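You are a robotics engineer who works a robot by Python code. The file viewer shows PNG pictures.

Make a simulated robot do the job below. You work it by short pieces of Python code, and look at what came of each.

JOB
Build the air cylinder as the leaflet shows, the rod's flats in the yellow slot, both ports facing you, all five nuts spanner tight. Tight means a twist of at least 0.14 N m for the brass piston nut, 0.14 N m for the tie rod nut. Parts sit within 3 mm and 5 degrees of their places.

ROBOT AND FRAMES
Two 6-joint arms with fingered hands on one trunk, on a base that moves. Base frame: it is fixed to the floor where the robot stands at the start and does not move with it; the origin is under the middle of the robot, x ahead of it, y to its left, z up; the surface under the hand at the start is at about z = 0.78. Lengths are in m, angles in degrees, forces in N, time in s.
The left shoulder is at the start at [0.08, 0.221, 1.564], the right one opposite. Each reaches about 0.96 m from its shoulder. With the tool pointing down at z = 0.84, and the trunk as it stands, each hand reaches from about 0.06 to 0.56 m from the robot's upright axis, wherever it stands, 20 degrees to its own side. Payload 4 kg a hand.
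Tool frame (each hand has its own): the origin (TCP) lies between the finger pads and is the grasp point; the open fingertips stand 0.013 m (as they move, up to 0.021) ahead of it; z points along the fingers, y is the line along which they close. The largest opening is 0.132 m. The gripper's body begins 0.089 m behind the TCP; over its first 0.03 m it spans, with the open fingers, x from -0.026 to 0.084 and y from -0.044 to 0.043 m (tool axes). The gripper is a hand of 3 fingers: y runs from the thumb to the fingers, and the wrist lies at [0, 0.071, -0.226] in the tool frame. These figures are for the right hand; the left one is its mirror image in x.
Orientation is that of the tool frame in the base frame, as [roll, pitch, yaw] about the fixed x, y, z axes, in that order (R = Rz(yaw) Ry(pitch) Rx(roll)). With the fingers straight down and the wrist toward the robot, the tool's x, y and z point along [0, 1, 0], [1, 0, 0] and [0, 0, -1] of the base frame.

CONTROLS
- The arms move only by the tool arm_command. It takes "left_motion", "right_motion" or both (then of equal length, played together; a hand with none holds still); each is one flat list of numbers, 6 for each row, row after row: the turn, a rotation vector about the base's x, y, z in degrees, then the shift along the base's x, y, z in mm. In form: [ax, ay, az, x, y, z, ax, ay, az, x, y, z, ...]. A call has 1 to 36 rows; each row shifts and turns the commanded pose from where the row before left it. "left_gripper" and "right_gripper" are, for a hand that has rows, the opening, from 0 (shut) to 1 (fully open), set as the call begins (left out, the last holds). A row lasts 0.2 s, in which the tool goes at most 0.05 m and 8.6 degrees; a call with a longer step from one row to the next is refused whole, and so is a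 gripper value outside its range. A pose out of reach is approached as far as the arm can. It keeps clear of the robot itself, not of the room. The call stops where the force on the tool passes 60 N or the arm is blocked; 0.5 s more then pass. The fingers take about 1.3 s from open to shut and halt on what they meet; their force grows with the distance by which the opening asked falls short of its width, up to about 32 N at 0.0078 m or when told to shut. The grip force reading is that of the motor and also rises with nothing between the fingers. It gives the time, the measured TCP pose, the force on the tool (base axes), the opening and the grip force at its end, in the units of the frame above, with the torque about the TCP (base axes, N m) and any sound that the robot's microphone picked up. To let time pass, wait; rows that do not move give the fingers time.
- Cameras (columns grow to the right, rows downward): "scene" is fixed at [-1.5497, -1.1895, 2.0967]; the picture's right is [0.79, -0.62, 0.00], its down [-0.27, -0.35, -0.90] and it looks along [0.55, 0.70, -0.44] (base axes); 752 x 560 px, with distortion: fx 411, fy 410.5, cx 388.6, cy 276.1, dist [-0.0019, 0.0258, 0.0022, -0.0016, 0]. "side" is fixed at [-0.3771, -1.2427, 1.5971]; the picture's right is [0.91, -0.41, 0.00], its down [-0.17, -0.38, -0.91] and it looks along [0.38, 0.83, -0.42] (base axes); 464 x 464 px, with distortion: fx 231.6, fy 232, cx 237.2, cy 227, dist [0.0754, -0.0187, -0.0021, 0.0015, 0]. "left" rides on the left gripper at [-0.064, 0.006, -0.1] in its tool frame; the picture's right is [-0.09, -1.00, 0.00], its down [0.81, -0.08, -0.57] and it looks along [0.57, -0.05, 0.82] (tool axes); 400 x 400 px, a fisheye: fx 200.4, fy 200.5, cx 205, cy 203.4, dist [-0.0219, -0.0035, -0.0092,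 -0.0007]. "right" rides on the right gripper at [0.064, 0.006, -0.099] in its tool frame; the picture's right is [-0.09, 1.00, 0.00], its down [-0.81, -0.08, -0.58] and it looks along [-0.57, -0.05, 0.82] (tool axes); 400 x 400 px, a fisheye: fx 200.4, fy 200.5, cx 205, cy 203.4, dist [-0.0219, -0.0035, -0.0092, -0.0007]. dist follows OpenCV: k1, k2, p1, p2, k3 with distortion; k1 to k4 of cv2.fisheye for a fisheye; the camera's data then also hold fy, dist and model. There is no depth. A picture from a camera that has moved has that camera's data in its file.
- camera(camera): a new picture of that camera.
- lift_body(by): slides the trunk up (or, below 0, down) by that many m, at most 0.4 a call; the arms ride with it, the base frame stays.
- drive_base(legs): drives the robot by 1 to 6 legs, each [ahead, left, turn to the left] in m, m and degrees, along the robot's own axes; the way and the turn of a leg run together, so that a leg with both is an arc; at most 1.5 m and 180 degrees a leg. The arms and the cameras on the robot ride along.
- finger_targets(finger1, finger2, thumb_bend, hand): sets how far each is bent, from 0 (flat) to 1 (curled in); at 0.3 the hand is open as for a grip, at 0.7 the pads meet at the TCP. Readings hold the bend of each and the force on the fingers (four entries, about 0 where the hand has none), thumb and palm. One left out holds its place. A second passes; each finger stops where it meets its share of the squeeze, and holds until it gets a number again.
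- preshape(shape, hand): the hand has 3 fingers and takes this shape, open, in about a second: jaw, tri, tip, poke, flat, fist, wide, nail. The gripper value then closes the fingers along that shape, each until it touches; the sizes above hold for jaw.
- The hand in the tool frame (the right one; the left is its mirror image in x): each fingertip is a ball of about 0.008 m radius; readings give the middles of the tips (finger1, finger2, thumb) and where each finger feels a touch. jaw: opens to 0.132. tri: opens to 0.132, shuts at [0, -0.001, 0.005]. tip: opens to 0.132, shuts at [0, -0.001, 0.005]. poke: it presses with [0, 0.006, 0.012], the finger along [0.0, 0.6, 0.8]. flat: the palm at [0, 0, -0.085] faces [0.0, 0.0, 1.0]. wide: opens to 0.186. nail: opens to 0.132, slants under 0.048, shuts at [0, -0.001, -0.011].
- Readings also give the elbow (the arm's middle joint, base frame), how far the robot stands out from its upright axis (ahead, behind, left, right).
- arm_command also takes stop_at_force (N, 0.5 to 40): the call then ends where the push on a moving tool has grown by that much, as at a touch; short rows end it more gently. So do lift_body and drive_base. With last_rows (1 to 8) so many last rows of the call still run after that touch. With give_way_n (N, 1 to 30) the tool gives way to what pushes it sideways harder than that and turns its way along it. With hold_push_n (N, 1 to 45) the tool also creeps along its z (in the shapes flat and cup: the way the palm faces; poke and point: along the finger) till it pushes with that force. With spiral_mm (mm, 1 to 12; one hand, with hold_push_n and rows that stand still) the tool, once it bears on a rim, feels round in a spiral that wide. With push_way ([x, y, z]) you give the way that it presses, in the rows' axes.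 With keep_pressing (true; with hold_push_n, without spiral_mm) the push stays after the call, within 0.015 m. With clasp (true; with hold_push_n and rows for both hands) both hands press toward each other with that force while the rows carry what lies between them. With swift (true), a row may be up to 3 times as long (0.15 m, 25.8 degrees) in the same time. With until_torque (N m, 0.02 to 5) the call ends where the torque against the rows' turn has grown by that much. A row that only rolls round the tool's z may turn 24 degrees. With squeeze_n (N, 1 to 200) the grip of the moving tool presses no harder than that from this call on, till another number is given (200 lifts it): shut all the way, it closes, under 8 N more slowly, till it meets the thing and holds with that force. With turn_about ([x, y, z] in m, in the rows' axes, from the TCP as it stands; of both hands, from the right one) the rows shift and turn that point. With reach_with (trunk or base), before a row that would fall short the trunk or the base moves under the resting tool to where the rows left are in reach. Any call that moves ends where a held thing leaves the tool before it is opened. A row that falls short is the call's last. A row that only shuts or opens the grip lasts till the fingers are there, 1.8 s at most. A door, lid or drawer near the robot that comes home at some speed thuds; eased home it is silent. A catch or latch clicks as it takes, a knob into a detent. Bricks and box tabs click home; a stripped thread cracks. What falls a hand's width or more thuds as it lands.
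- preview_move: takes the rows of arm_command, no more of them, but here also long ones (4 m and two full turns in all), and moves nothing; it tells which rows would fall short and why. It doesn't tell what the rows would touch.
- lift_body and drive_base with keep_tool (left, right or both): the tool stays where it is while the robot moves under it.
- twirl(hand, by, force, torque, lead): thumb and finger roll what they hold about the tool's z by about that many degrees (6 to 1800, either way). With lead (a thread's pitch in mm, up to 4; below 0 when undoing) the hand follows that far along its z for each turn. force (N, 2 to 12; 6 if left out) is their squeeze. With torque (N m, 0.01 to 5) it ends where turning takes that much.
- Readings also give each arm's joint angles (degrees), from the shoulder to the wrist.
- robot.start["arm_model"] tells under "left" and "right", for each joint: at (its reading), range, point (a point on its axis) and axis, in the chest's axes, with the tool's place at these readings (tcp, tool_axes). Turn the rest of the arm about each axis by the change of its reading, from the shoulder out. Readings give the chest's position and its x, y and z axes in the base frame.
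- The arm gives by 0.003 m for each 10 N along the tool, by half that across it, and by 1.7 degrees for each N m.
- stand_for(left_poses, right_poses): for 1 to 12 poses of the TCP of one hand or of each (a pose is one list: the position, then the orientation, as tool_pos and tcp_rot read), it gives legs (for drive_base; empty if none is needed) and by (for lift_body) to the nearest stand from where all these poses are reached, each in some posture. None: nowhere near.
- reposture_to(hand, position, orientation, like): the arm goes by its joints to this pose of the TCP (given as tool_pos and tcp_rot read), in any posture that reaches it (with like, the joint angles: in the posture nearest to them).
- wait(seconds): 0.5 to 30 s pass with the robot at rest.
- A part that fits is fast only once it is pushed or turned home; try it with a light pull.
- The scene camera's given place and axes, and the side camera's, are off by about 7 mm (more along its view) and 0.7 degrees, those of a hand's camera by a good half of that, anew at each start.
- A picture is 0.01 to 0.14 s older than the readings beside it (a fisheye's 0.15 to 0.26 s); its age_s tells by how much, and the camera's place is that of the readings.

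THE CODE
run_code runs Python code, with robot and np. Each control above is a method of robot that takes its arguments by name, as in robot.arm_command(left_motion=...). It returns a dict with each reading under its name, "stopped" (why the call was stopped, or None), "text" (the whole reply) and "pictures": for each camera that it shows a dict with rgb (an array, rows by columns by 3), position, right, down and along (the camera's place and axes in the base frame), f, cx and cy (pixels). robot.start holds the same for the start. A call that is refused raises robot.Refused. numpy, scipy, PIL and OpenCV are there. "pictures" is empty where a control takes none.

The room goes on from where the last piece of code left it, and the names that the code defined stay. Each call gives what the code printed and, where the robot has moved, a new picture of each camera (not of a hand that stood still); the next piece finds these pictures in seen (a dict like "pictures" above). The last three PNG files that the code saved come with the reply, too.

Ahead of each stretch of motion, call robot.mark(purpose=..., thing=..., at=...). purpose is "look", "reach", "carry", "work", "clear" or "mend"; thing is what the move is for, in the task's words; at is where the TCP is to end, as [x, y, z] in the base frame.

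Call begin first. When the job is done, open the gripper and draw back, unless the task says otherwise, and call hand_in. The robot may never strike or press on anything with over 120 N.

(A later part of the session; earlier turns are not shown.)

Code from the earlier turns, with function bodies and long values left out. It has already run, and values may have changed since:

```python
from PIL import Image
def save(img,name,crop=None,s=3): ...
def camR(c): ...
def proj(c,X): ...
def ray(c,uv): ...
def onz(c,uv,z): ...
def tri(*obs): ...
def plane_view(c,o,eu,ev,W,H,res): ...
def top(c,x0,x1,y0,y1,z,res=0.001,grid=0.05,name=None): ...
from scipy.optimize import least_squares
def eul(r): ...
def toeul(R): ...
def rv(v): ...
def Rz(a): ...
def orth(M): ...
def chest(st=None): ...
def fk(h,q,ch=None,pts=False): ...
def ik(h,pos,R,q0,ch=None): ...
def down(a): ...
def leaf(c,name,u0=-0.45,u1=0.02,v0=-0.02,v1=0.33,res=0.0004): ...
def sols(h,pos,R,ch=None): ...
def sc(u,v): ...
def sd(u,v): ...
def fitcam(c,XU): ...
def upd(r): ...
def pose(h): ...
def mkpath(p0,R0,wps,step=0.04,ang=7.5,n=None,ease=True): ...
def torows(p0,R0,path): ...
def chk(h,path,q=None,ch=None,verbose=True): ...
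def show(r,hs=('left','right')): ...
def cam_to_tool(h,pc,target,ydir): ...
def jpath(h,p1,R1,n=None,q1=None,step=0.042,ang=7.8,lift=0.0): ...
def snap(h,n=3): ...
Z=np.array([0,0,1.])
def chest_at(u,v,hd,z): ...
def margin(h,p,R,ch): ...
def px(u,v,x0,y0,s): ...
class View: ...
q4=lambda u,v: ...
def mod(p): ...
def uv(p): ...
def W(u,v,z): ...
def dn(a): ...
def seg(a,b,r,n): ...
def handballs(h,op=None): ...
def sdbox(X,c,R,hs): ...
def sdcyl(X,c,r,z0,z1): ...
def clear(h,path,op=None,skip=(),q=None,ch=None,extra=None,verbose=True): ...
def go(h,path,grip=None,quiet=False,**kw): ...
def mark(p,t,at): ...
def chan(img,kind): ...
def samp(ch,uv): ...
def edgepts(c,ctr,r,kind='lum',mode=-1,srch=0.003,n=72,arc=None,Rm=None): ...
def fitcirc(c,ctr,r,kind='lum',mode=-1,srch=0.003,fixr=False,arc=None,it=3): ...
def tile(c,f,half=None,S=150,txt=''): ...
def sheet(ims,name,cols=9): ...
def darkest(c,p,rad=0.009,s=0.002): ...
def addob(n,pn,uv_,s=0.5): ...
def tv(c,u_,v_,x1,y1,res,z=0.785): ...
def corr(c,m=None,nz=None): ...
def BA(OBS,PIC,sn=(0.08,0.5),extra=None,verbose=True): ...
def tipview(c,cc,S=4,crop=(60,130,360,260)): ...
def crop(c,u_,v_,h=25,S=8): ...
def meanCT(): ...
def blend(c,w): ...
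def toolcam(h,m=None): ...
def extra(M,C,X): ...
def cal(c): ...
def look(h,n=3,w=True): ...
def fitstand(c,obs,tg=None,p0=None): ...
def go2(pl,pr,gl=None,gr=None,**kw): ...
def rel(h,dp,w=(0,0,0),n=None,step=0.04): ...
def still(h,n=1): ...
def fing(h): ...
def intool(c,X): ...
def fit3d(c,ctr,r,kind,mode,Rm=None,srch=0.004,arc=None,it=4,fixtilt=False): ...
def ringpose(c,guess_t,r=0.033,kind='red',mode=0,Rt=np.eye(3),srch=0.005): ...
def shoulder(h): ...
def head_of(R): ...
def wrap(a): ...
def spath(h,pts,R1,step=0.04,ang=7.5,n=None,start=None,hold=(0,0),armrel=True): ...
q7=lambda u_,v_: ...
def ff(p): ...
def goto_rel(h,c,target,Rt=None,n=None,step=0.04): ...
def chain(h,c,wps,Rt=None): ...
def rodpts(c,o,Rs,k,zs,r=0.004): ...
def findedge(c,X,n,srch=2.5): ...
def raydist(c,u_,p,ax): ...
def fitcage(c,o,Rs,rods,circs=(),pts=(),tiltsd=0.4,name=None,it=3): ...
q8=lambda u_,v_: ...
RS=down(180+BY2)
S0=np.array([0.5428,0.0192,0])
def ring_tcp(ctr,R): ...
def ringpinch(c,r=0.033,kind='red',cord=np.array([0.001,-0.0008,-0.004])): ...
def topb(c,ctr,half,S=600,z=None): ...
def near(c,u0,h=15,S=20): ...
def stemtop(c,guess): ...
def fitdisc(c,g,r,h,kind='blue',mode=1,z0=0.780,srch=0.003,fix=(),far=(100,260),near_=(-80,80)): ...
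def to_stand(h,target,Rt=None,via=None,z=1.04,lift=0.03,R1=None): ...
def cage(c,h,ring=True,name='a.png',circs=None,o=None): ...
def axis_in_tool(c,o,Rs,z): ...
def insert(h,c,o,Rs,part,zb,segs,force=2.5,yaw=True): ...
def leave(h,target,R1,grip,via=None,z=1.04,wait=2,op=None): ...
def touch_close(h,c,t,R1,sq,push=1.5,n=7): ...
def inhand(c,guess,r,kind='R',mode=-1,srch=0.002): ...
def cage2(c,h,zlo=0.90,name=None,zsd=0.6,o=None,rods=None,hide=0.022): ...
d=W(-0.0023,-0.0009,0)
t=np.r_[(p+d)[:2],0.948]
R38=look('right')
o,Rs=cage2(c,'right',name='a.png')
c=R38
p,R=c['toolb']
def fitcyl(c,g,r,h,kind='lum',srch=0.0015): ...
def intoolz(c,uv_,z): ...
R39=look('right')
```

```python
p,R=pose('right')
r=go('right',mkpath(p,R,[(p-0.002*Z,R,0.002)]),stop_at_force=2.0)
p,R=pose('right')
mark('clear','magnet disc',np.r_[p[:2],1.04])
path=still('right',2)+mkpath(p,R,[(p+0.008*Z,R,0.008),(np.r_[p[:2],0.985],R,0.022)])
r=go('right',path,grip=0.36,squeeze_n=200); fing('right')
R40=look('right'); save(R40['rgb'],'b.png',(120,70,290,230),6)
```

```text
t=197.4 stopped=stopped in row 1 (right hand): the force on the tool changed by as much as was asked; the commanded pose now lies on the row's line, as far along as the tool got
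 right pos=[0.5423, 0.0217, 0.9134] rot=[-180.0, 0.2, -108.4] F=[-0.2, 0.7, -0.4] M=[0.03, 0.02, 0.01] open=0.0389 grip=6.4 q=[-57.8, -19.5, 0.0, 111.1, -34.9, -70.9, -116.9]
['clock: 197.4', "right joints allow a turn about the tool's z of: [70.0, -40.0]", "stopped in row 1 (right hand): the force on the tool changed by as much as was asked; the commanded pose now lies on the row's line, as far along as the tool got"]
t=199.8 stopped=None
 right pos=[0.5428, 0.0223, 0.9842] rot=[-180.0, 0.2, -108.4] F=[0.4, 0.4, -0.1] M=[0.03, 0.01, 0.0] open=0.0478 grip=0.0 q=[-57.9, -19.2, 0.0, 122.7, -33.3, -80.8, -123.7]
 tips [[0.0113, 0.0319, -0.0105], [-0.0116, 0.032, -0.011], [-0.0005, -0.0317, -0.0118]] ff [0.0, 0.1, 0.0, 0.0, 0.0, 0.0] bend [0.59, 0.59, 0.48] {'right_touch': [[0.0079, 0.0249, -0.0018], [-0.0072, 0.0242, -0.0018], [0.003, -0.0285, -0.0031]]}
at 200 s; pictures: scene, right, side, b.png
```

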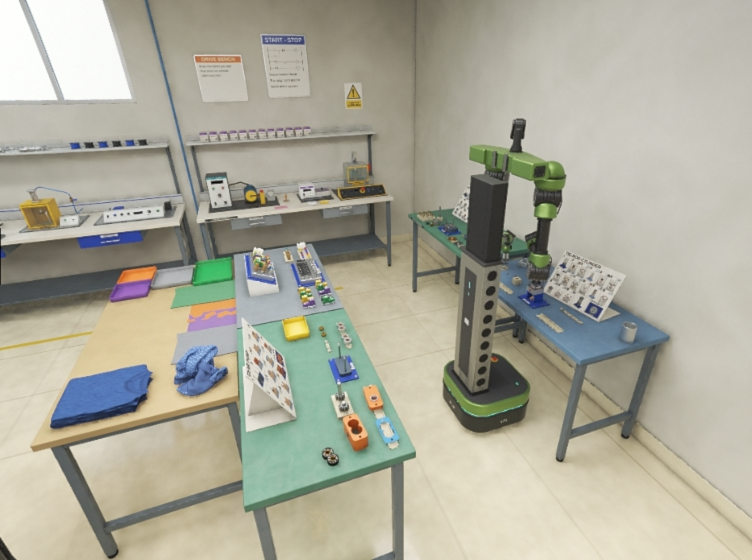

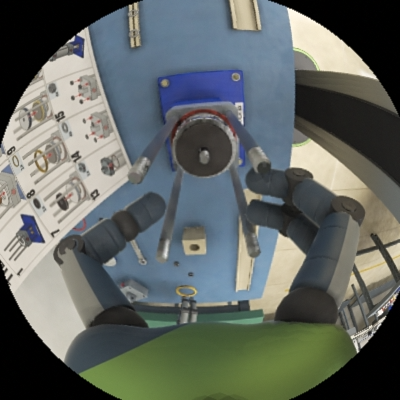

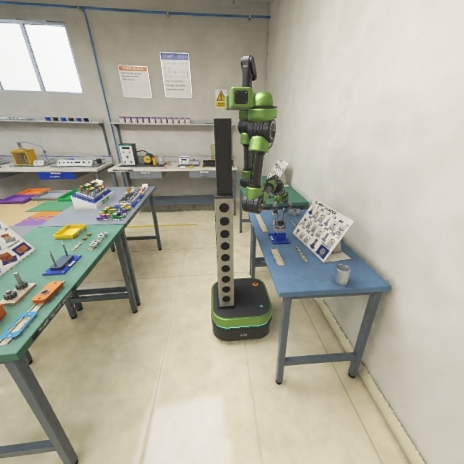

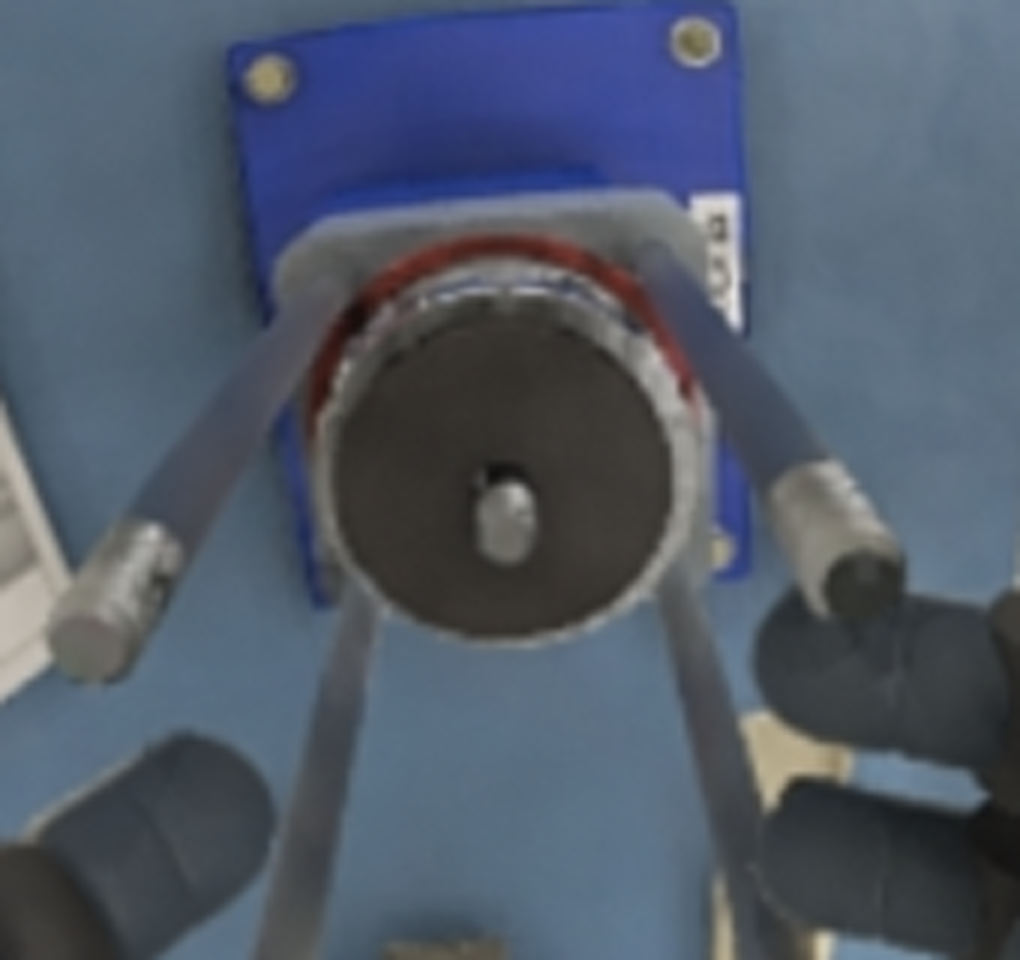

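```python
upd(robot.preshape(shape='nail',hand='left'))
p,R=pose('right'); up=mkpath(p,R,[(np.r_[p[:2],1.04],R,0.022)])
pr=up+spath('right',[W(0.53,0.10,1.044),W(0.585,-0.06,1.03)],dn(150),start=up[-1])
clear('right',pr)
pl0,Rl=pose('left'); SEAL=np.array([0.7894,0.441,0.782])
t=SEAL+0.0022*Rl[:,1]; t[2]=0.797
pl=[(pl0,Rl)]*2+mkpath(pl0,Rl,[(t,dn(-115))],n=len(pr)-2)
clear('left',pl,op=0.058)
mark('reach','yellow seal',np.r_[t[:2],0.78])
r=go2(pl,pr,gl=0.056/0.132,squeeze_n=200); fing('left')
L22=look('left'); save(L22['rgb'],'a.png',(60,80,360,300),3)
```

```text
right 10 rows; ikerr 0.0 jump 9 margin 10 [   1  -22    0  133  -19  -75 -152] {'cage': (-0.016, 0)}
left 10 rows; ikerr 0.0 jump 1 margin 36 [  34   -3    0   76  -30  -42 -132] {'table': (-0.001, 9)}
t=203.9 stopped=None
 left pos=[0.7856, 0.4386, 0.7986] rot=[179.9, -0.1, -43.8] F=[-0.2, 0.2, -0.6] M=[0.01, -0.01, -0.02] open=0.0555 grip=0.1 q=[33.9, -3.9, 0.0, 77.4, -29.8, -41.8, -132.0]
 right pos=[0.5344, -0.2439, 1.0312] rot=[180.0, -0.1, -138.5] F=[0.6, 0.4, 0.1] M=[0.03, -0.02, 0.02] open=0.0478 grip=0.1 q=[0.6, -22.9, 0.0, 133.2, -19.1, -75.0, -151.8]
 tips [[-0.0122, 0.0356, -0.0061], [0.0112, 0.0356, -0.0055], [-0.0007, -0.0371, -0.0071]] ff [0.0, 0.0, 0.0, 0.0, 0.0, 0.0] bend [0.55, 0.55, 0.48] {'left_touch': [[-0.0083, 0.0098, 0.0037], [0.0065, 0.0078, 0.0054], [-0.0011, -0.007, 0.0036]]}
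at 204 s; pictures: scene, right, left, side, a.png
```

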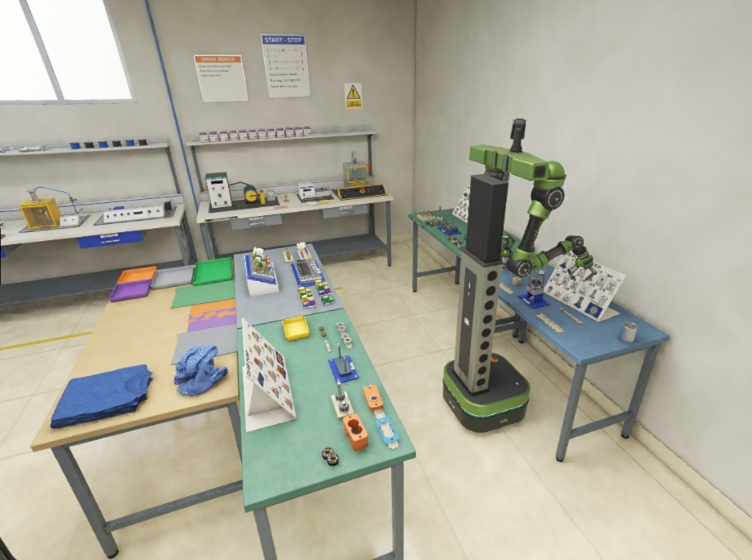

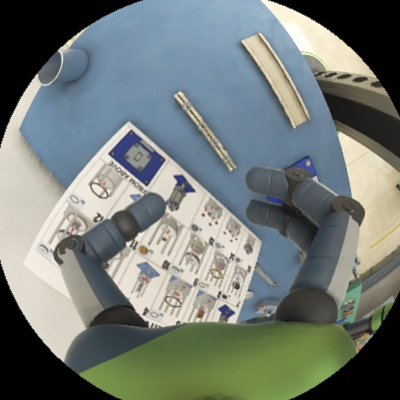

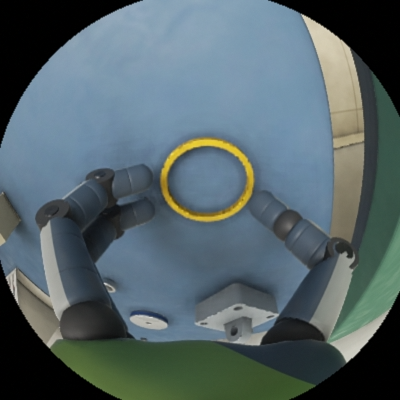

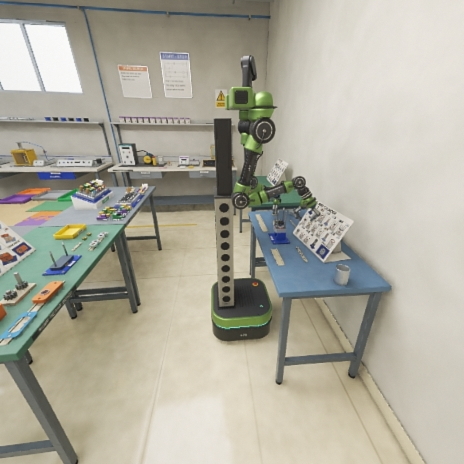

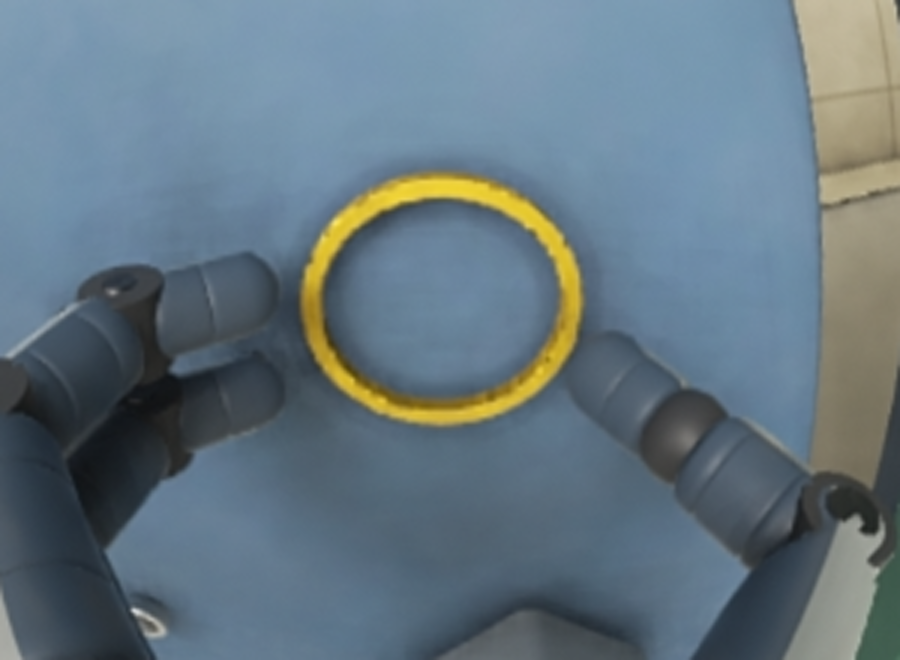

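```python
c=L22
g,r_,h_,rms=fitdisc(c,SEAL,0.031,0.004,'yel',-1); print(g,r_,h_,rms, intool(c,np.r_[g,0.782]))
# inner edge: top edge on the camera side, bottom edge on the far side
hd=np.degrees(np.arctan2(c['position'][1]-g[1],c['position'][0]-g[0]))
f=fitcirc(c,np.r_[g,0.780+h_],0.027,'yel',1,0.003,arc=[(hd-85,hd+85)]); print(f['c'],f['r'],f['rms'])
f=fitcirc(c,np.r_[g,0.780],0.027,'yel',1,0.003,arc=[(hd+95,hd+265)]); print(f['c'],f['r'],f['rms'])
print(c['toolb'][0],pose('left')[0])
Image.fromarray(tipview(c['raw'],c)).save('a.png')
```

```text
[0.7907 0.4396] 0.03183805138615277 0.002569184457240373 0.07517350266409473 [ 0.0025 -0.0045  0.0165]
[0.7906 0.4398 0.7826] 0.027354038190858913 0.049331670951155426
[0.789  0.4404 0.78  ] 0.027970982404493916 0.14318532671331666
[0.7858 0.4381 0.7985] [0.7857 0.4384 0.7985]
at 204 s; pictures: a.png
```

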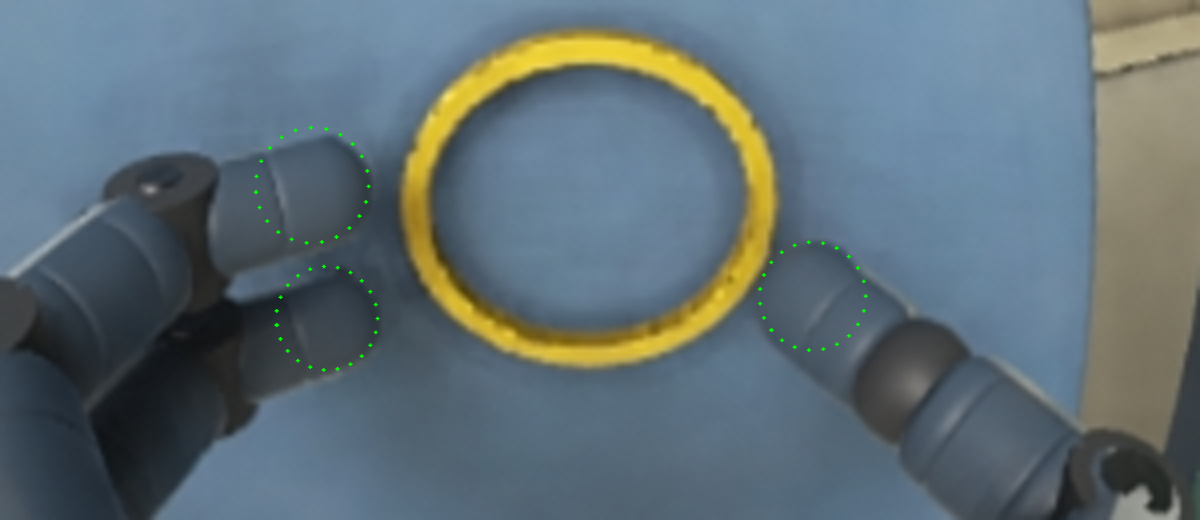

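```python
c=L22; SEAL=np.array([0.7900,0.4404,0.782]); pb,Rb=c['toolb']
t=SEAL+0.0025*Rb[:,1]; t[2]=0.7835
r=go('left',chain('left',c,[(np.r_[t[:2],0.792],0.008),(t,0.003)]),stop_at_force=3); fing('left')
L23=look('left'); c=L23
f=fitcirc(c,np.r_[SEAL[:2],0.784],0.027,'yel',1,0.003,arc=[(hd-85,hd+85)]); print(intool(c,f['c']),f['r'],f['rms'])
Image.fromarray(tipview(c['raw'],c)).save('a.png')
```

```text
t=205.9 stopped=None
 left pos=[0.7883, 0.4385, 0.7833] rot=[180.0, -0.1, -43.8] F=[0.3, 0.5, 1.7] M=[-0.01, -0.04, 0.01] open=0.0556 grip=0.1 q=[33.8, -2.6, 0.0, 73.4, -31.5, -39.5, -129.7]
 tips [[-0.0122, 0.0356, -0.0061], [0.0112, 0.0356, -0.0055], [-0.0007, -0.0371, -0.0071]] ff [0.3, 0.2, 0.0, 0.0, 1.5, 0.0] bend [0.55, 0.55, 0.48] {'left_touch': [None, None, [0.0006, -0.0323, -0.0009]]}
[ 0.0001 -0.0005  0.0002] 0.026875186011521952 0.05985846738855265
at 206 s; pictures: scene, left, side, a.png
```

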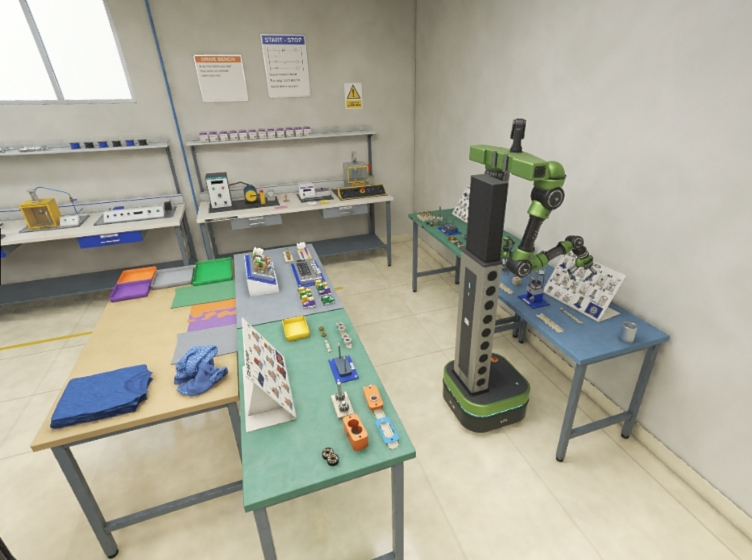

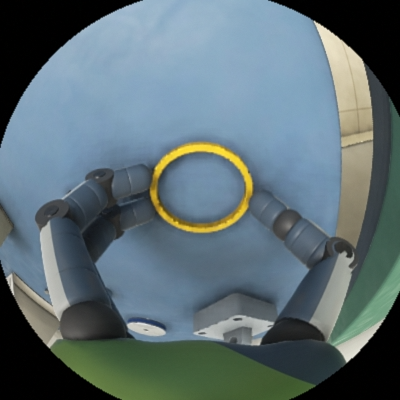

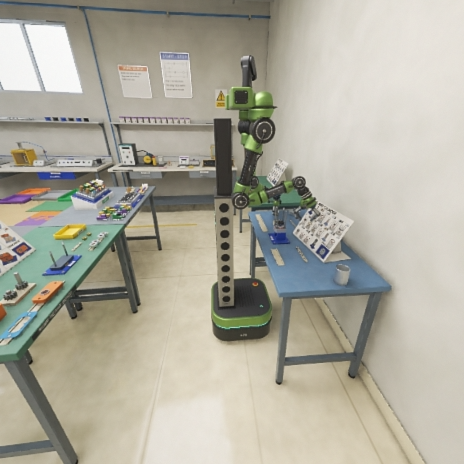

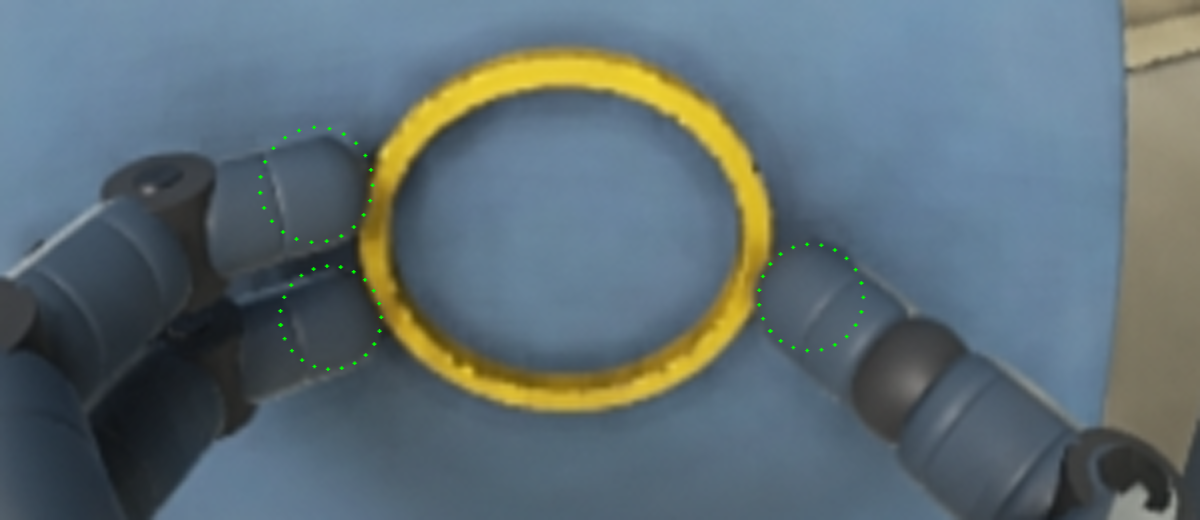

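```python
p,R=pose('left')
path=mkpath(p,R,[(p-0.003*Z,R,0.001)]); path+= [path[-1]]*4
r=go('left',path,grip=0,squeeze_n=6); fing('left')
L24=look('left'); c=L24
f=fitcirc(c,np.r_[SEAL[:2],0.784],0.027,'yel',1,0.003,arc=[(hd-85,hd+85)]); print(intool(c,f['c']),f['r'],f['rms'])
Image.fromarray(tipview(c['raw'],c)).save('a.png')
```

```text
t=207.9 stopped=None
 left pos=[0.7891, 0.4379, 0.7826] rot=[-179.9, -0.1, -43.7] F=[-0.9, 0.2, 7.0] M=[0.01, 0.0, 0.04] open=0.0529 grip=5.2 q=[34.0, -2.4, 0.0, 72.9, -31.6, -39.2, -129.6]
 tips [[-0.0128, 0.0339, -0.0098], [0.0127, 0.0339, -0.0072], [0.0001, -0.0342, -0.0079]] ff [3.9, 3.2, 0.0, 0.1, 6.1, 0.0] bend [0.57, 0.57, 0.48] {'left_touch': [[-0.0093, 0.0295, -0.0027], [0.009, 0.03, -0.0025], [-0.0003, -0.0312, -0.002]]}
[-0.0003 -0.0006 -0.0013] 0.026818622002641783 0.07172463006345844
at 208 s; pictures: scene, left, side, a.png
```

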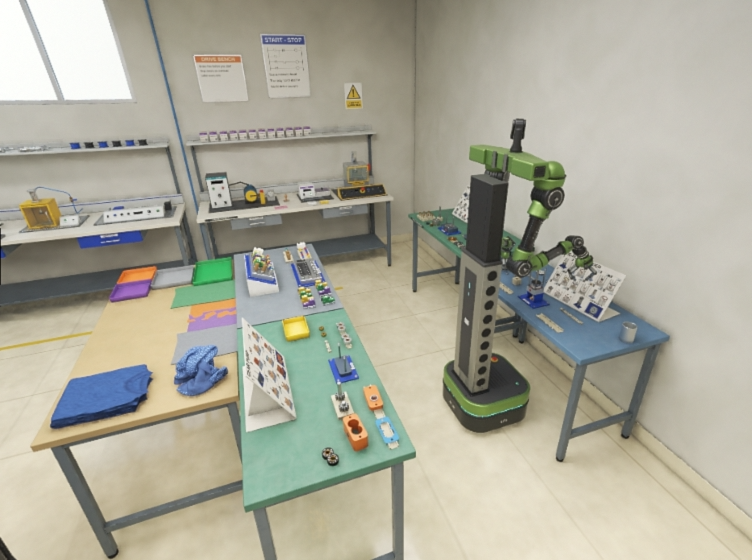

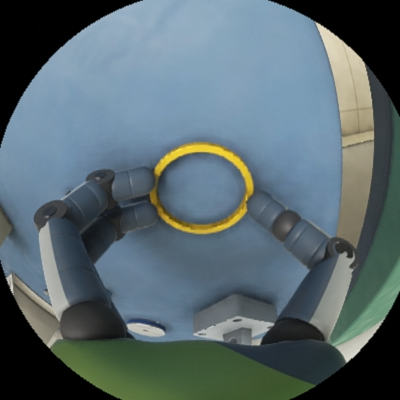

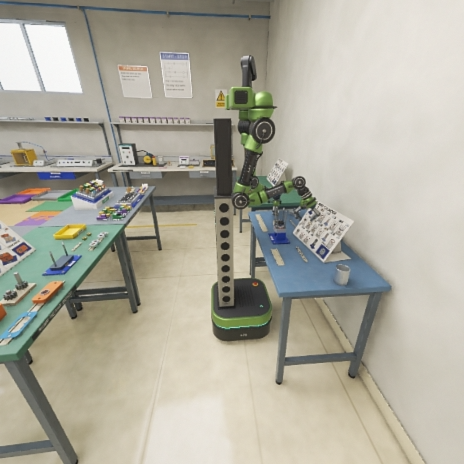

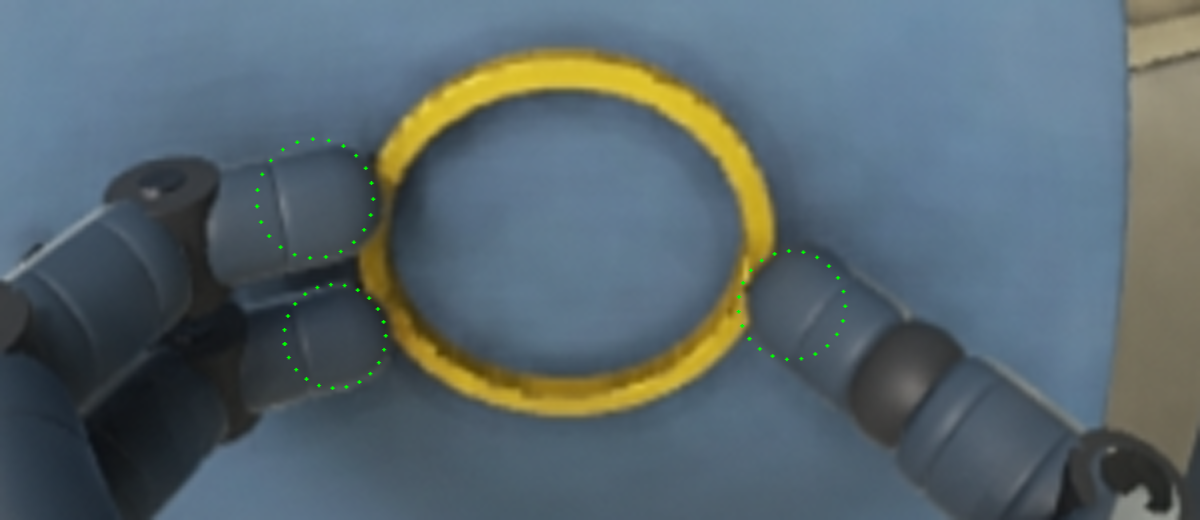

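```python
p,R=pose('left')
path=mkpath(p,R,[(p+0.0013*Z,R,0.002)]); path+= [path[-1]]*4
r=go('left',path,grip=0,squeeze_n=6); fing('left')
L25=look('left'); c=L25
f=fitcirc(c,np.r_[SEAL[:2],0.784],0.027,'yel',1,0.003,arc=[(hd-85,hd+85)]); print(intool(c,f['c']),f['r'],f['rms'])
Image.fromarray(tipview(c['raw'],c)).save('a.png')
```

```text
t=209.5 stopped=None
 left pos=[0.789, 0.4379, 0.7828] rot=[-180.0, -0.1, -43.7] F=[0.5, 1.0, 5.6] M=[0.03, -0.03, 0.0] open=0.053 grip=5.0 q=[33.9, -2.5, 0.0, 73.1, -31.6, -39.3, -129.7]
 tips [[-0.0128, 0.0339, -0.0098], [0.0127, 0.0339, -0.0072], [0.0001, -0.0342, -0.0079]] ff [2.7, 2.4, 0.1, 0.0, 4.7, 0.0] bend [0.57, 0.57, 0.48] {'left_touch': [[-0.0083, 0.0306, -0.0014], [0.0079, 0.03, -0.0013], [0.0006, -0.0313, -0.0037]]}
[-0.0004 -0.0006 -0.0012] 0.026731009968709533 0.092374759861992
at 210 s; pictures: scene, side, a.png
```

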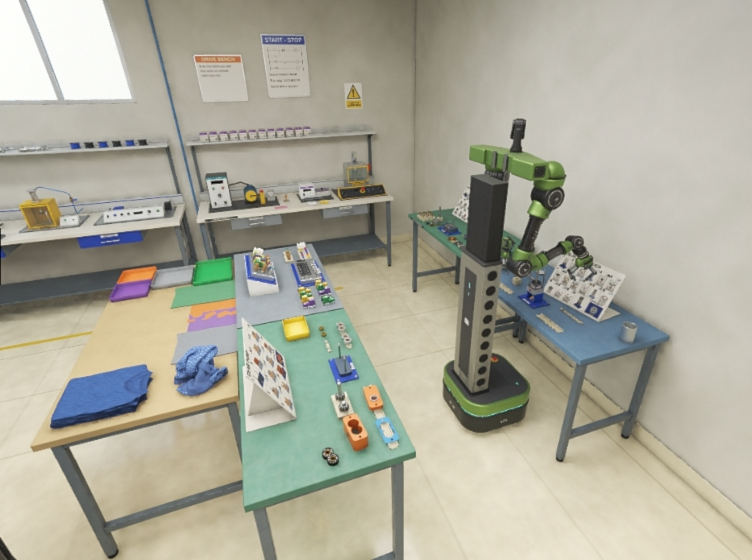

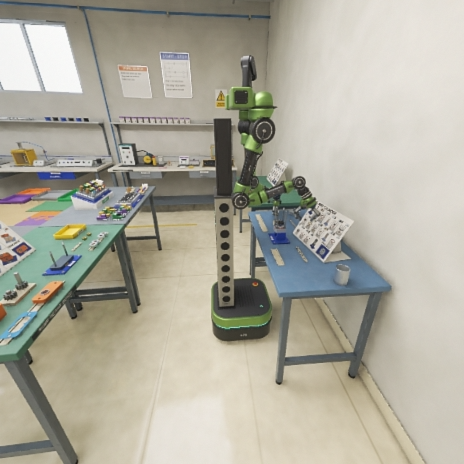

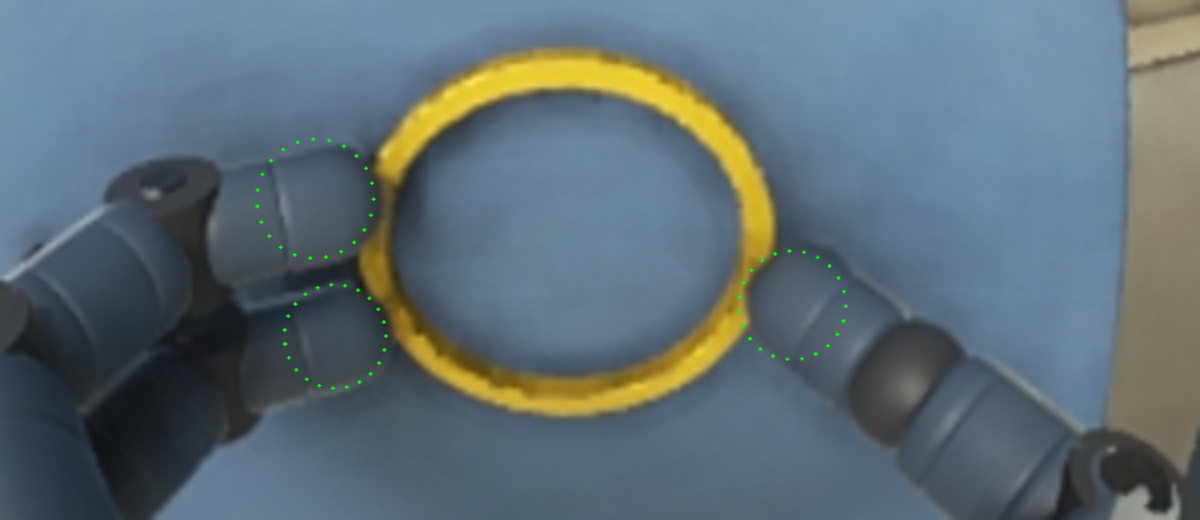

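```python
p,R=pose('left')
mark('carry','yellow seal',p+0.018*Z)
path=mkpath(p,R,[(p+0.004*Z,R,0.001),(p+0.018*Z,R,0.005)])
r=go('left',path); fing('left')
L26=look('left'); c=L26
Image.fromarray(tipview(c['raw'],c)).save('a.png')
```

```text
t=211.9 stopped=None
 left pos=[0.7865, 0.4403, 0.7997] rot=[179.9, -0.2, -43.6] F=[0.2, -0.8, 1.0] M=[-0.03, 0.0, -0.01] open=0.0484 grip=6.0 q=[34.0, -3.7, 0.0, 77.4, -29.6, -42.0, -132.3]
 tips [[-0.012, 0.0305, -0.0114], [0.0122, 0.0315, -0.0108], [0.0, -0.0325, -0.0097]] ff [2.2, 2.3, 0.0, 0.0, 4.3, 0.0] bend [0.6, 0.6, 0.48] {'left_touch': [[-0.0069, 0.0264, -0.003], [0.0071, 0.0268, -0.0032], [0.002, -0.0344, 0.0003]]}
at 212 s; pictures: scene, left, side, a.png
```

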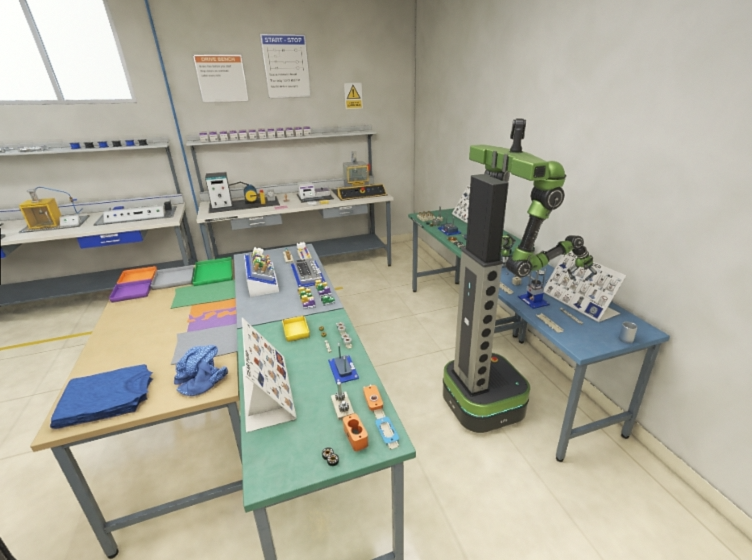

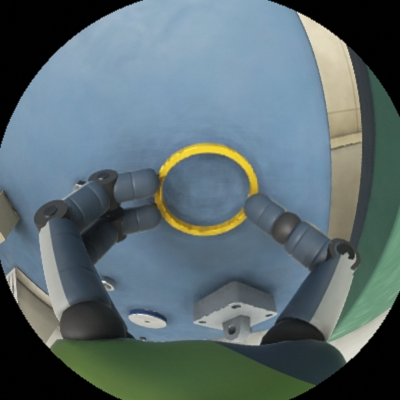

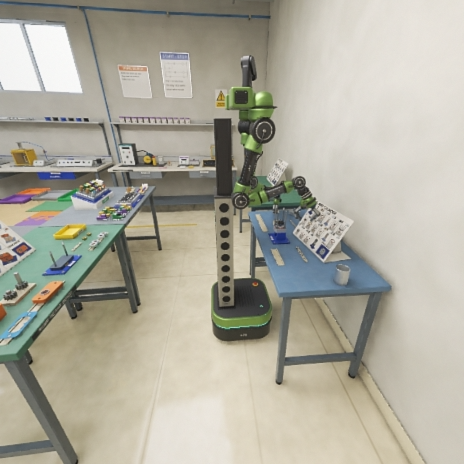

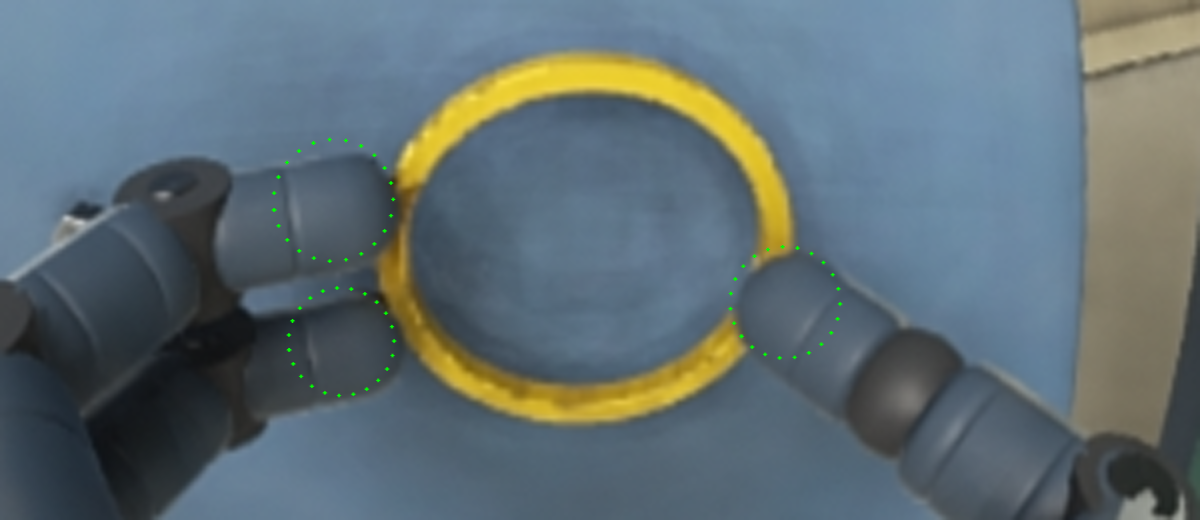

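```python
g,w=fitcyl(L26,[0,-0.004,-0.003],0.0314,0.004,'yel',0.002)
p,R=pose('left'); t=np.r_[S0[:2],1.036]
upp=mkpath(p,R,[(p+0.015*Z,R,0.015)]); u1=uv(p); u2=uv(t)
path=upp+spath('left',[W((u1[0]+u2[0])/2,u2[1]+0.55*abs(u1[1]-u2[1]),0.97),W(u2[0]+0.003,u2[1]+0.085,1.042),t],RS,start=upp[-1],step=0.032,ang=6)
clear('left',path)
mark('carry','yellow seal',t)
r=go('left',path); fing('left')
L27=look('left'); c=L27; save(c['rgb'],'a.png',(40,60,360,340),3)
g,w=fitcyl(c,g,0.0314,0.004,'yel',0.002)
f=fitcirc(c,np.r_[S0[:2],0.915],0.0265,'lum',1,0.003,arc=[(-20,160)]); print(uv(f['c']),f['r'],f['rms'],uv(c['toolb'][0]))
```

```text
top centre [ 0.0009 -0.0039 -0.0008] rot [-3.  2.] [43, 47] 0.06
left 19 rows; ikerr 0.0 jump 7 margin 10 [ -58  -15    0  128  -33  -89 -129] {'table': (0.017, 0), 'cage': (0.004, 18)}
t=216.8 stopped=None
 left pos=[0.5449, 0.0166, 1.0347] rot=[-179.9, 0.0, -109.2] F=[0.9, 0.4, -0.5] M=[-0.01, -0.01, 0.02] open=0.0482 grip=6.5 q=[-58.7, -15.5, 0.0, 128.3, -33.2, -89.1, -128.4]
 tips [[-0.012, 0.0305, -0.0114], [0.0122, 0.0315, -0.0108], [0.0, -0.034, -0.0106]] ff [3.0, 1.9, 0.1, 0.0, 4.6, 0.0] bend [0.6, 0.6, 0.48] {'left_touch': [[-0.007, 0.0267, -0.0035], [0.0072, 0.0276, -0.0026], [0.0014, -0.034, -0.0002]]}
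top centre [ 0.0011 -0.0044 -0.0007] rot [-3.4  0.3] [43, 47] 0.1
[0.5087 0.1917 0.915 ] 0.0265774521218346 0.10084390860161559 [0.5109 0.1901 1.0353]
at 217 s; pictures: scene, left, side, a.png
```

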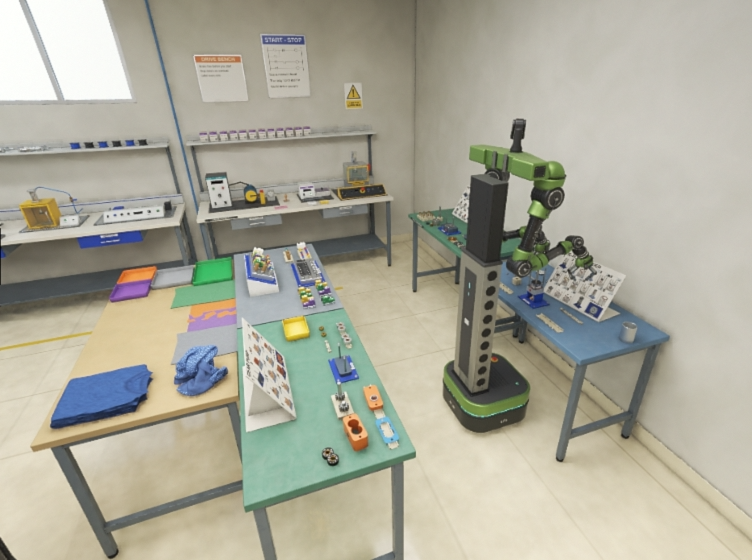

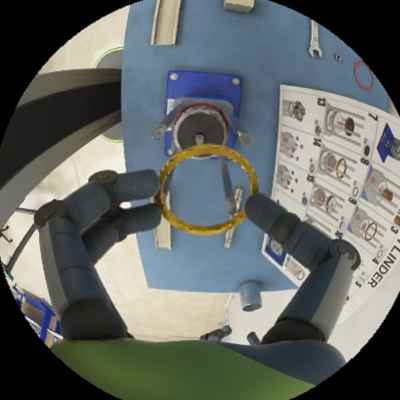

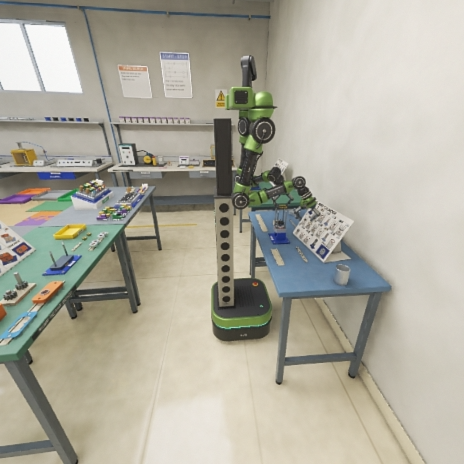

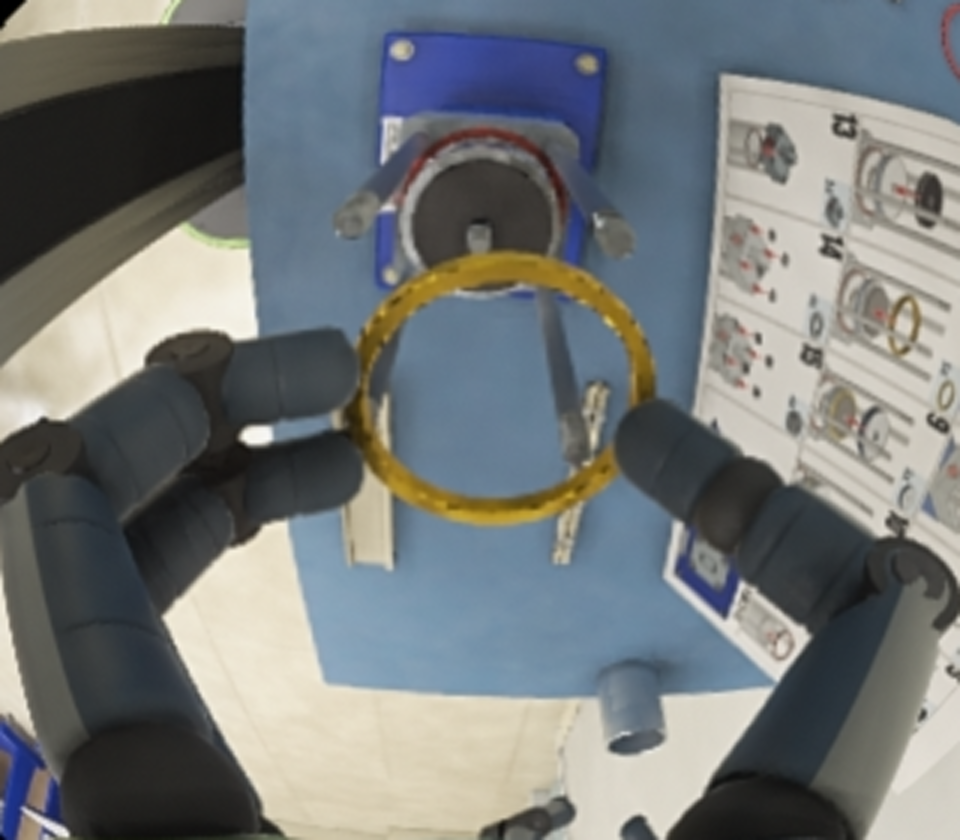

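```python
p,R=pose('left'); d=W(-0.0066,0.0026,0); R1=R@rv([3.0,0,0])
t=np.r_[(p+d)[:2],0.924]
mark('carry','yellow seal',np.r_[t[:2],0.914])
r=go('left',mkpath(p,R,[(p+d-0.004*Z,R1,0.01),(p+d-0.012*Z,R1,0.01),(t,R1,0.018)])); fing('left')
L28=look('left'); c=L28; save(c['rgb'],'a.png',(120,100,290,260),6)
g,w=fitcyl(c,g,0.0314,0.004,'yel',0.002)
o,Rs=cage2(c,'left',name='b.png',zlo=0.92,rods={'NL':(0.925,0.997),'FL':(0.925,0.997),'NR':(0.955,0.997),'FR':(0.945,0.997)})
print(axis_in_tool(c,o,Rs,0.009))
```

```text
t=219.3 stopped=None
 left pos=[0.5384, 0.0228, 0.9243] rot=[-177.0, -0.2, -109.3] F=[0.7, 0.2, 0.3] M=[-0.01, 0.03, -0.01] open=0.0483 grip=5.9 q=[-61.8, -19.6, 0.0, 112.2, -38.7, -72.7, -113.6]
 tips [[-0.0127, 0.0303, -0.0115], [0.012, 0.029, -0.0123], [0.0, -0.034, -0.0106]] ff [2.4, 3.0, 0.0, 0.0, 5.2, 0.1] bend [0.6, 0.6, 0.48] {'left_touch': [[-0.0075, 0.0258, -0.0043], [0.0068, 0.0258, -0.0038], [0.0033, -0.0349, 0.0001]]}
top centre [ 0.001  -0.0046 -0.0011] rot [-3.7  1.7] [44, 38] 0.11
cage uv [0.5076 0.1922 0.886 ] tilt [0.24 0.03] yaw -19.19 n {'NL': 71, 'FL': 71, 'NR': 44, 'FR': 53} med 0.34
[ 0.0018 -0.0053  0.009 ]
at 220 s; pictures: scene, left, side, a.png, b.png
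```

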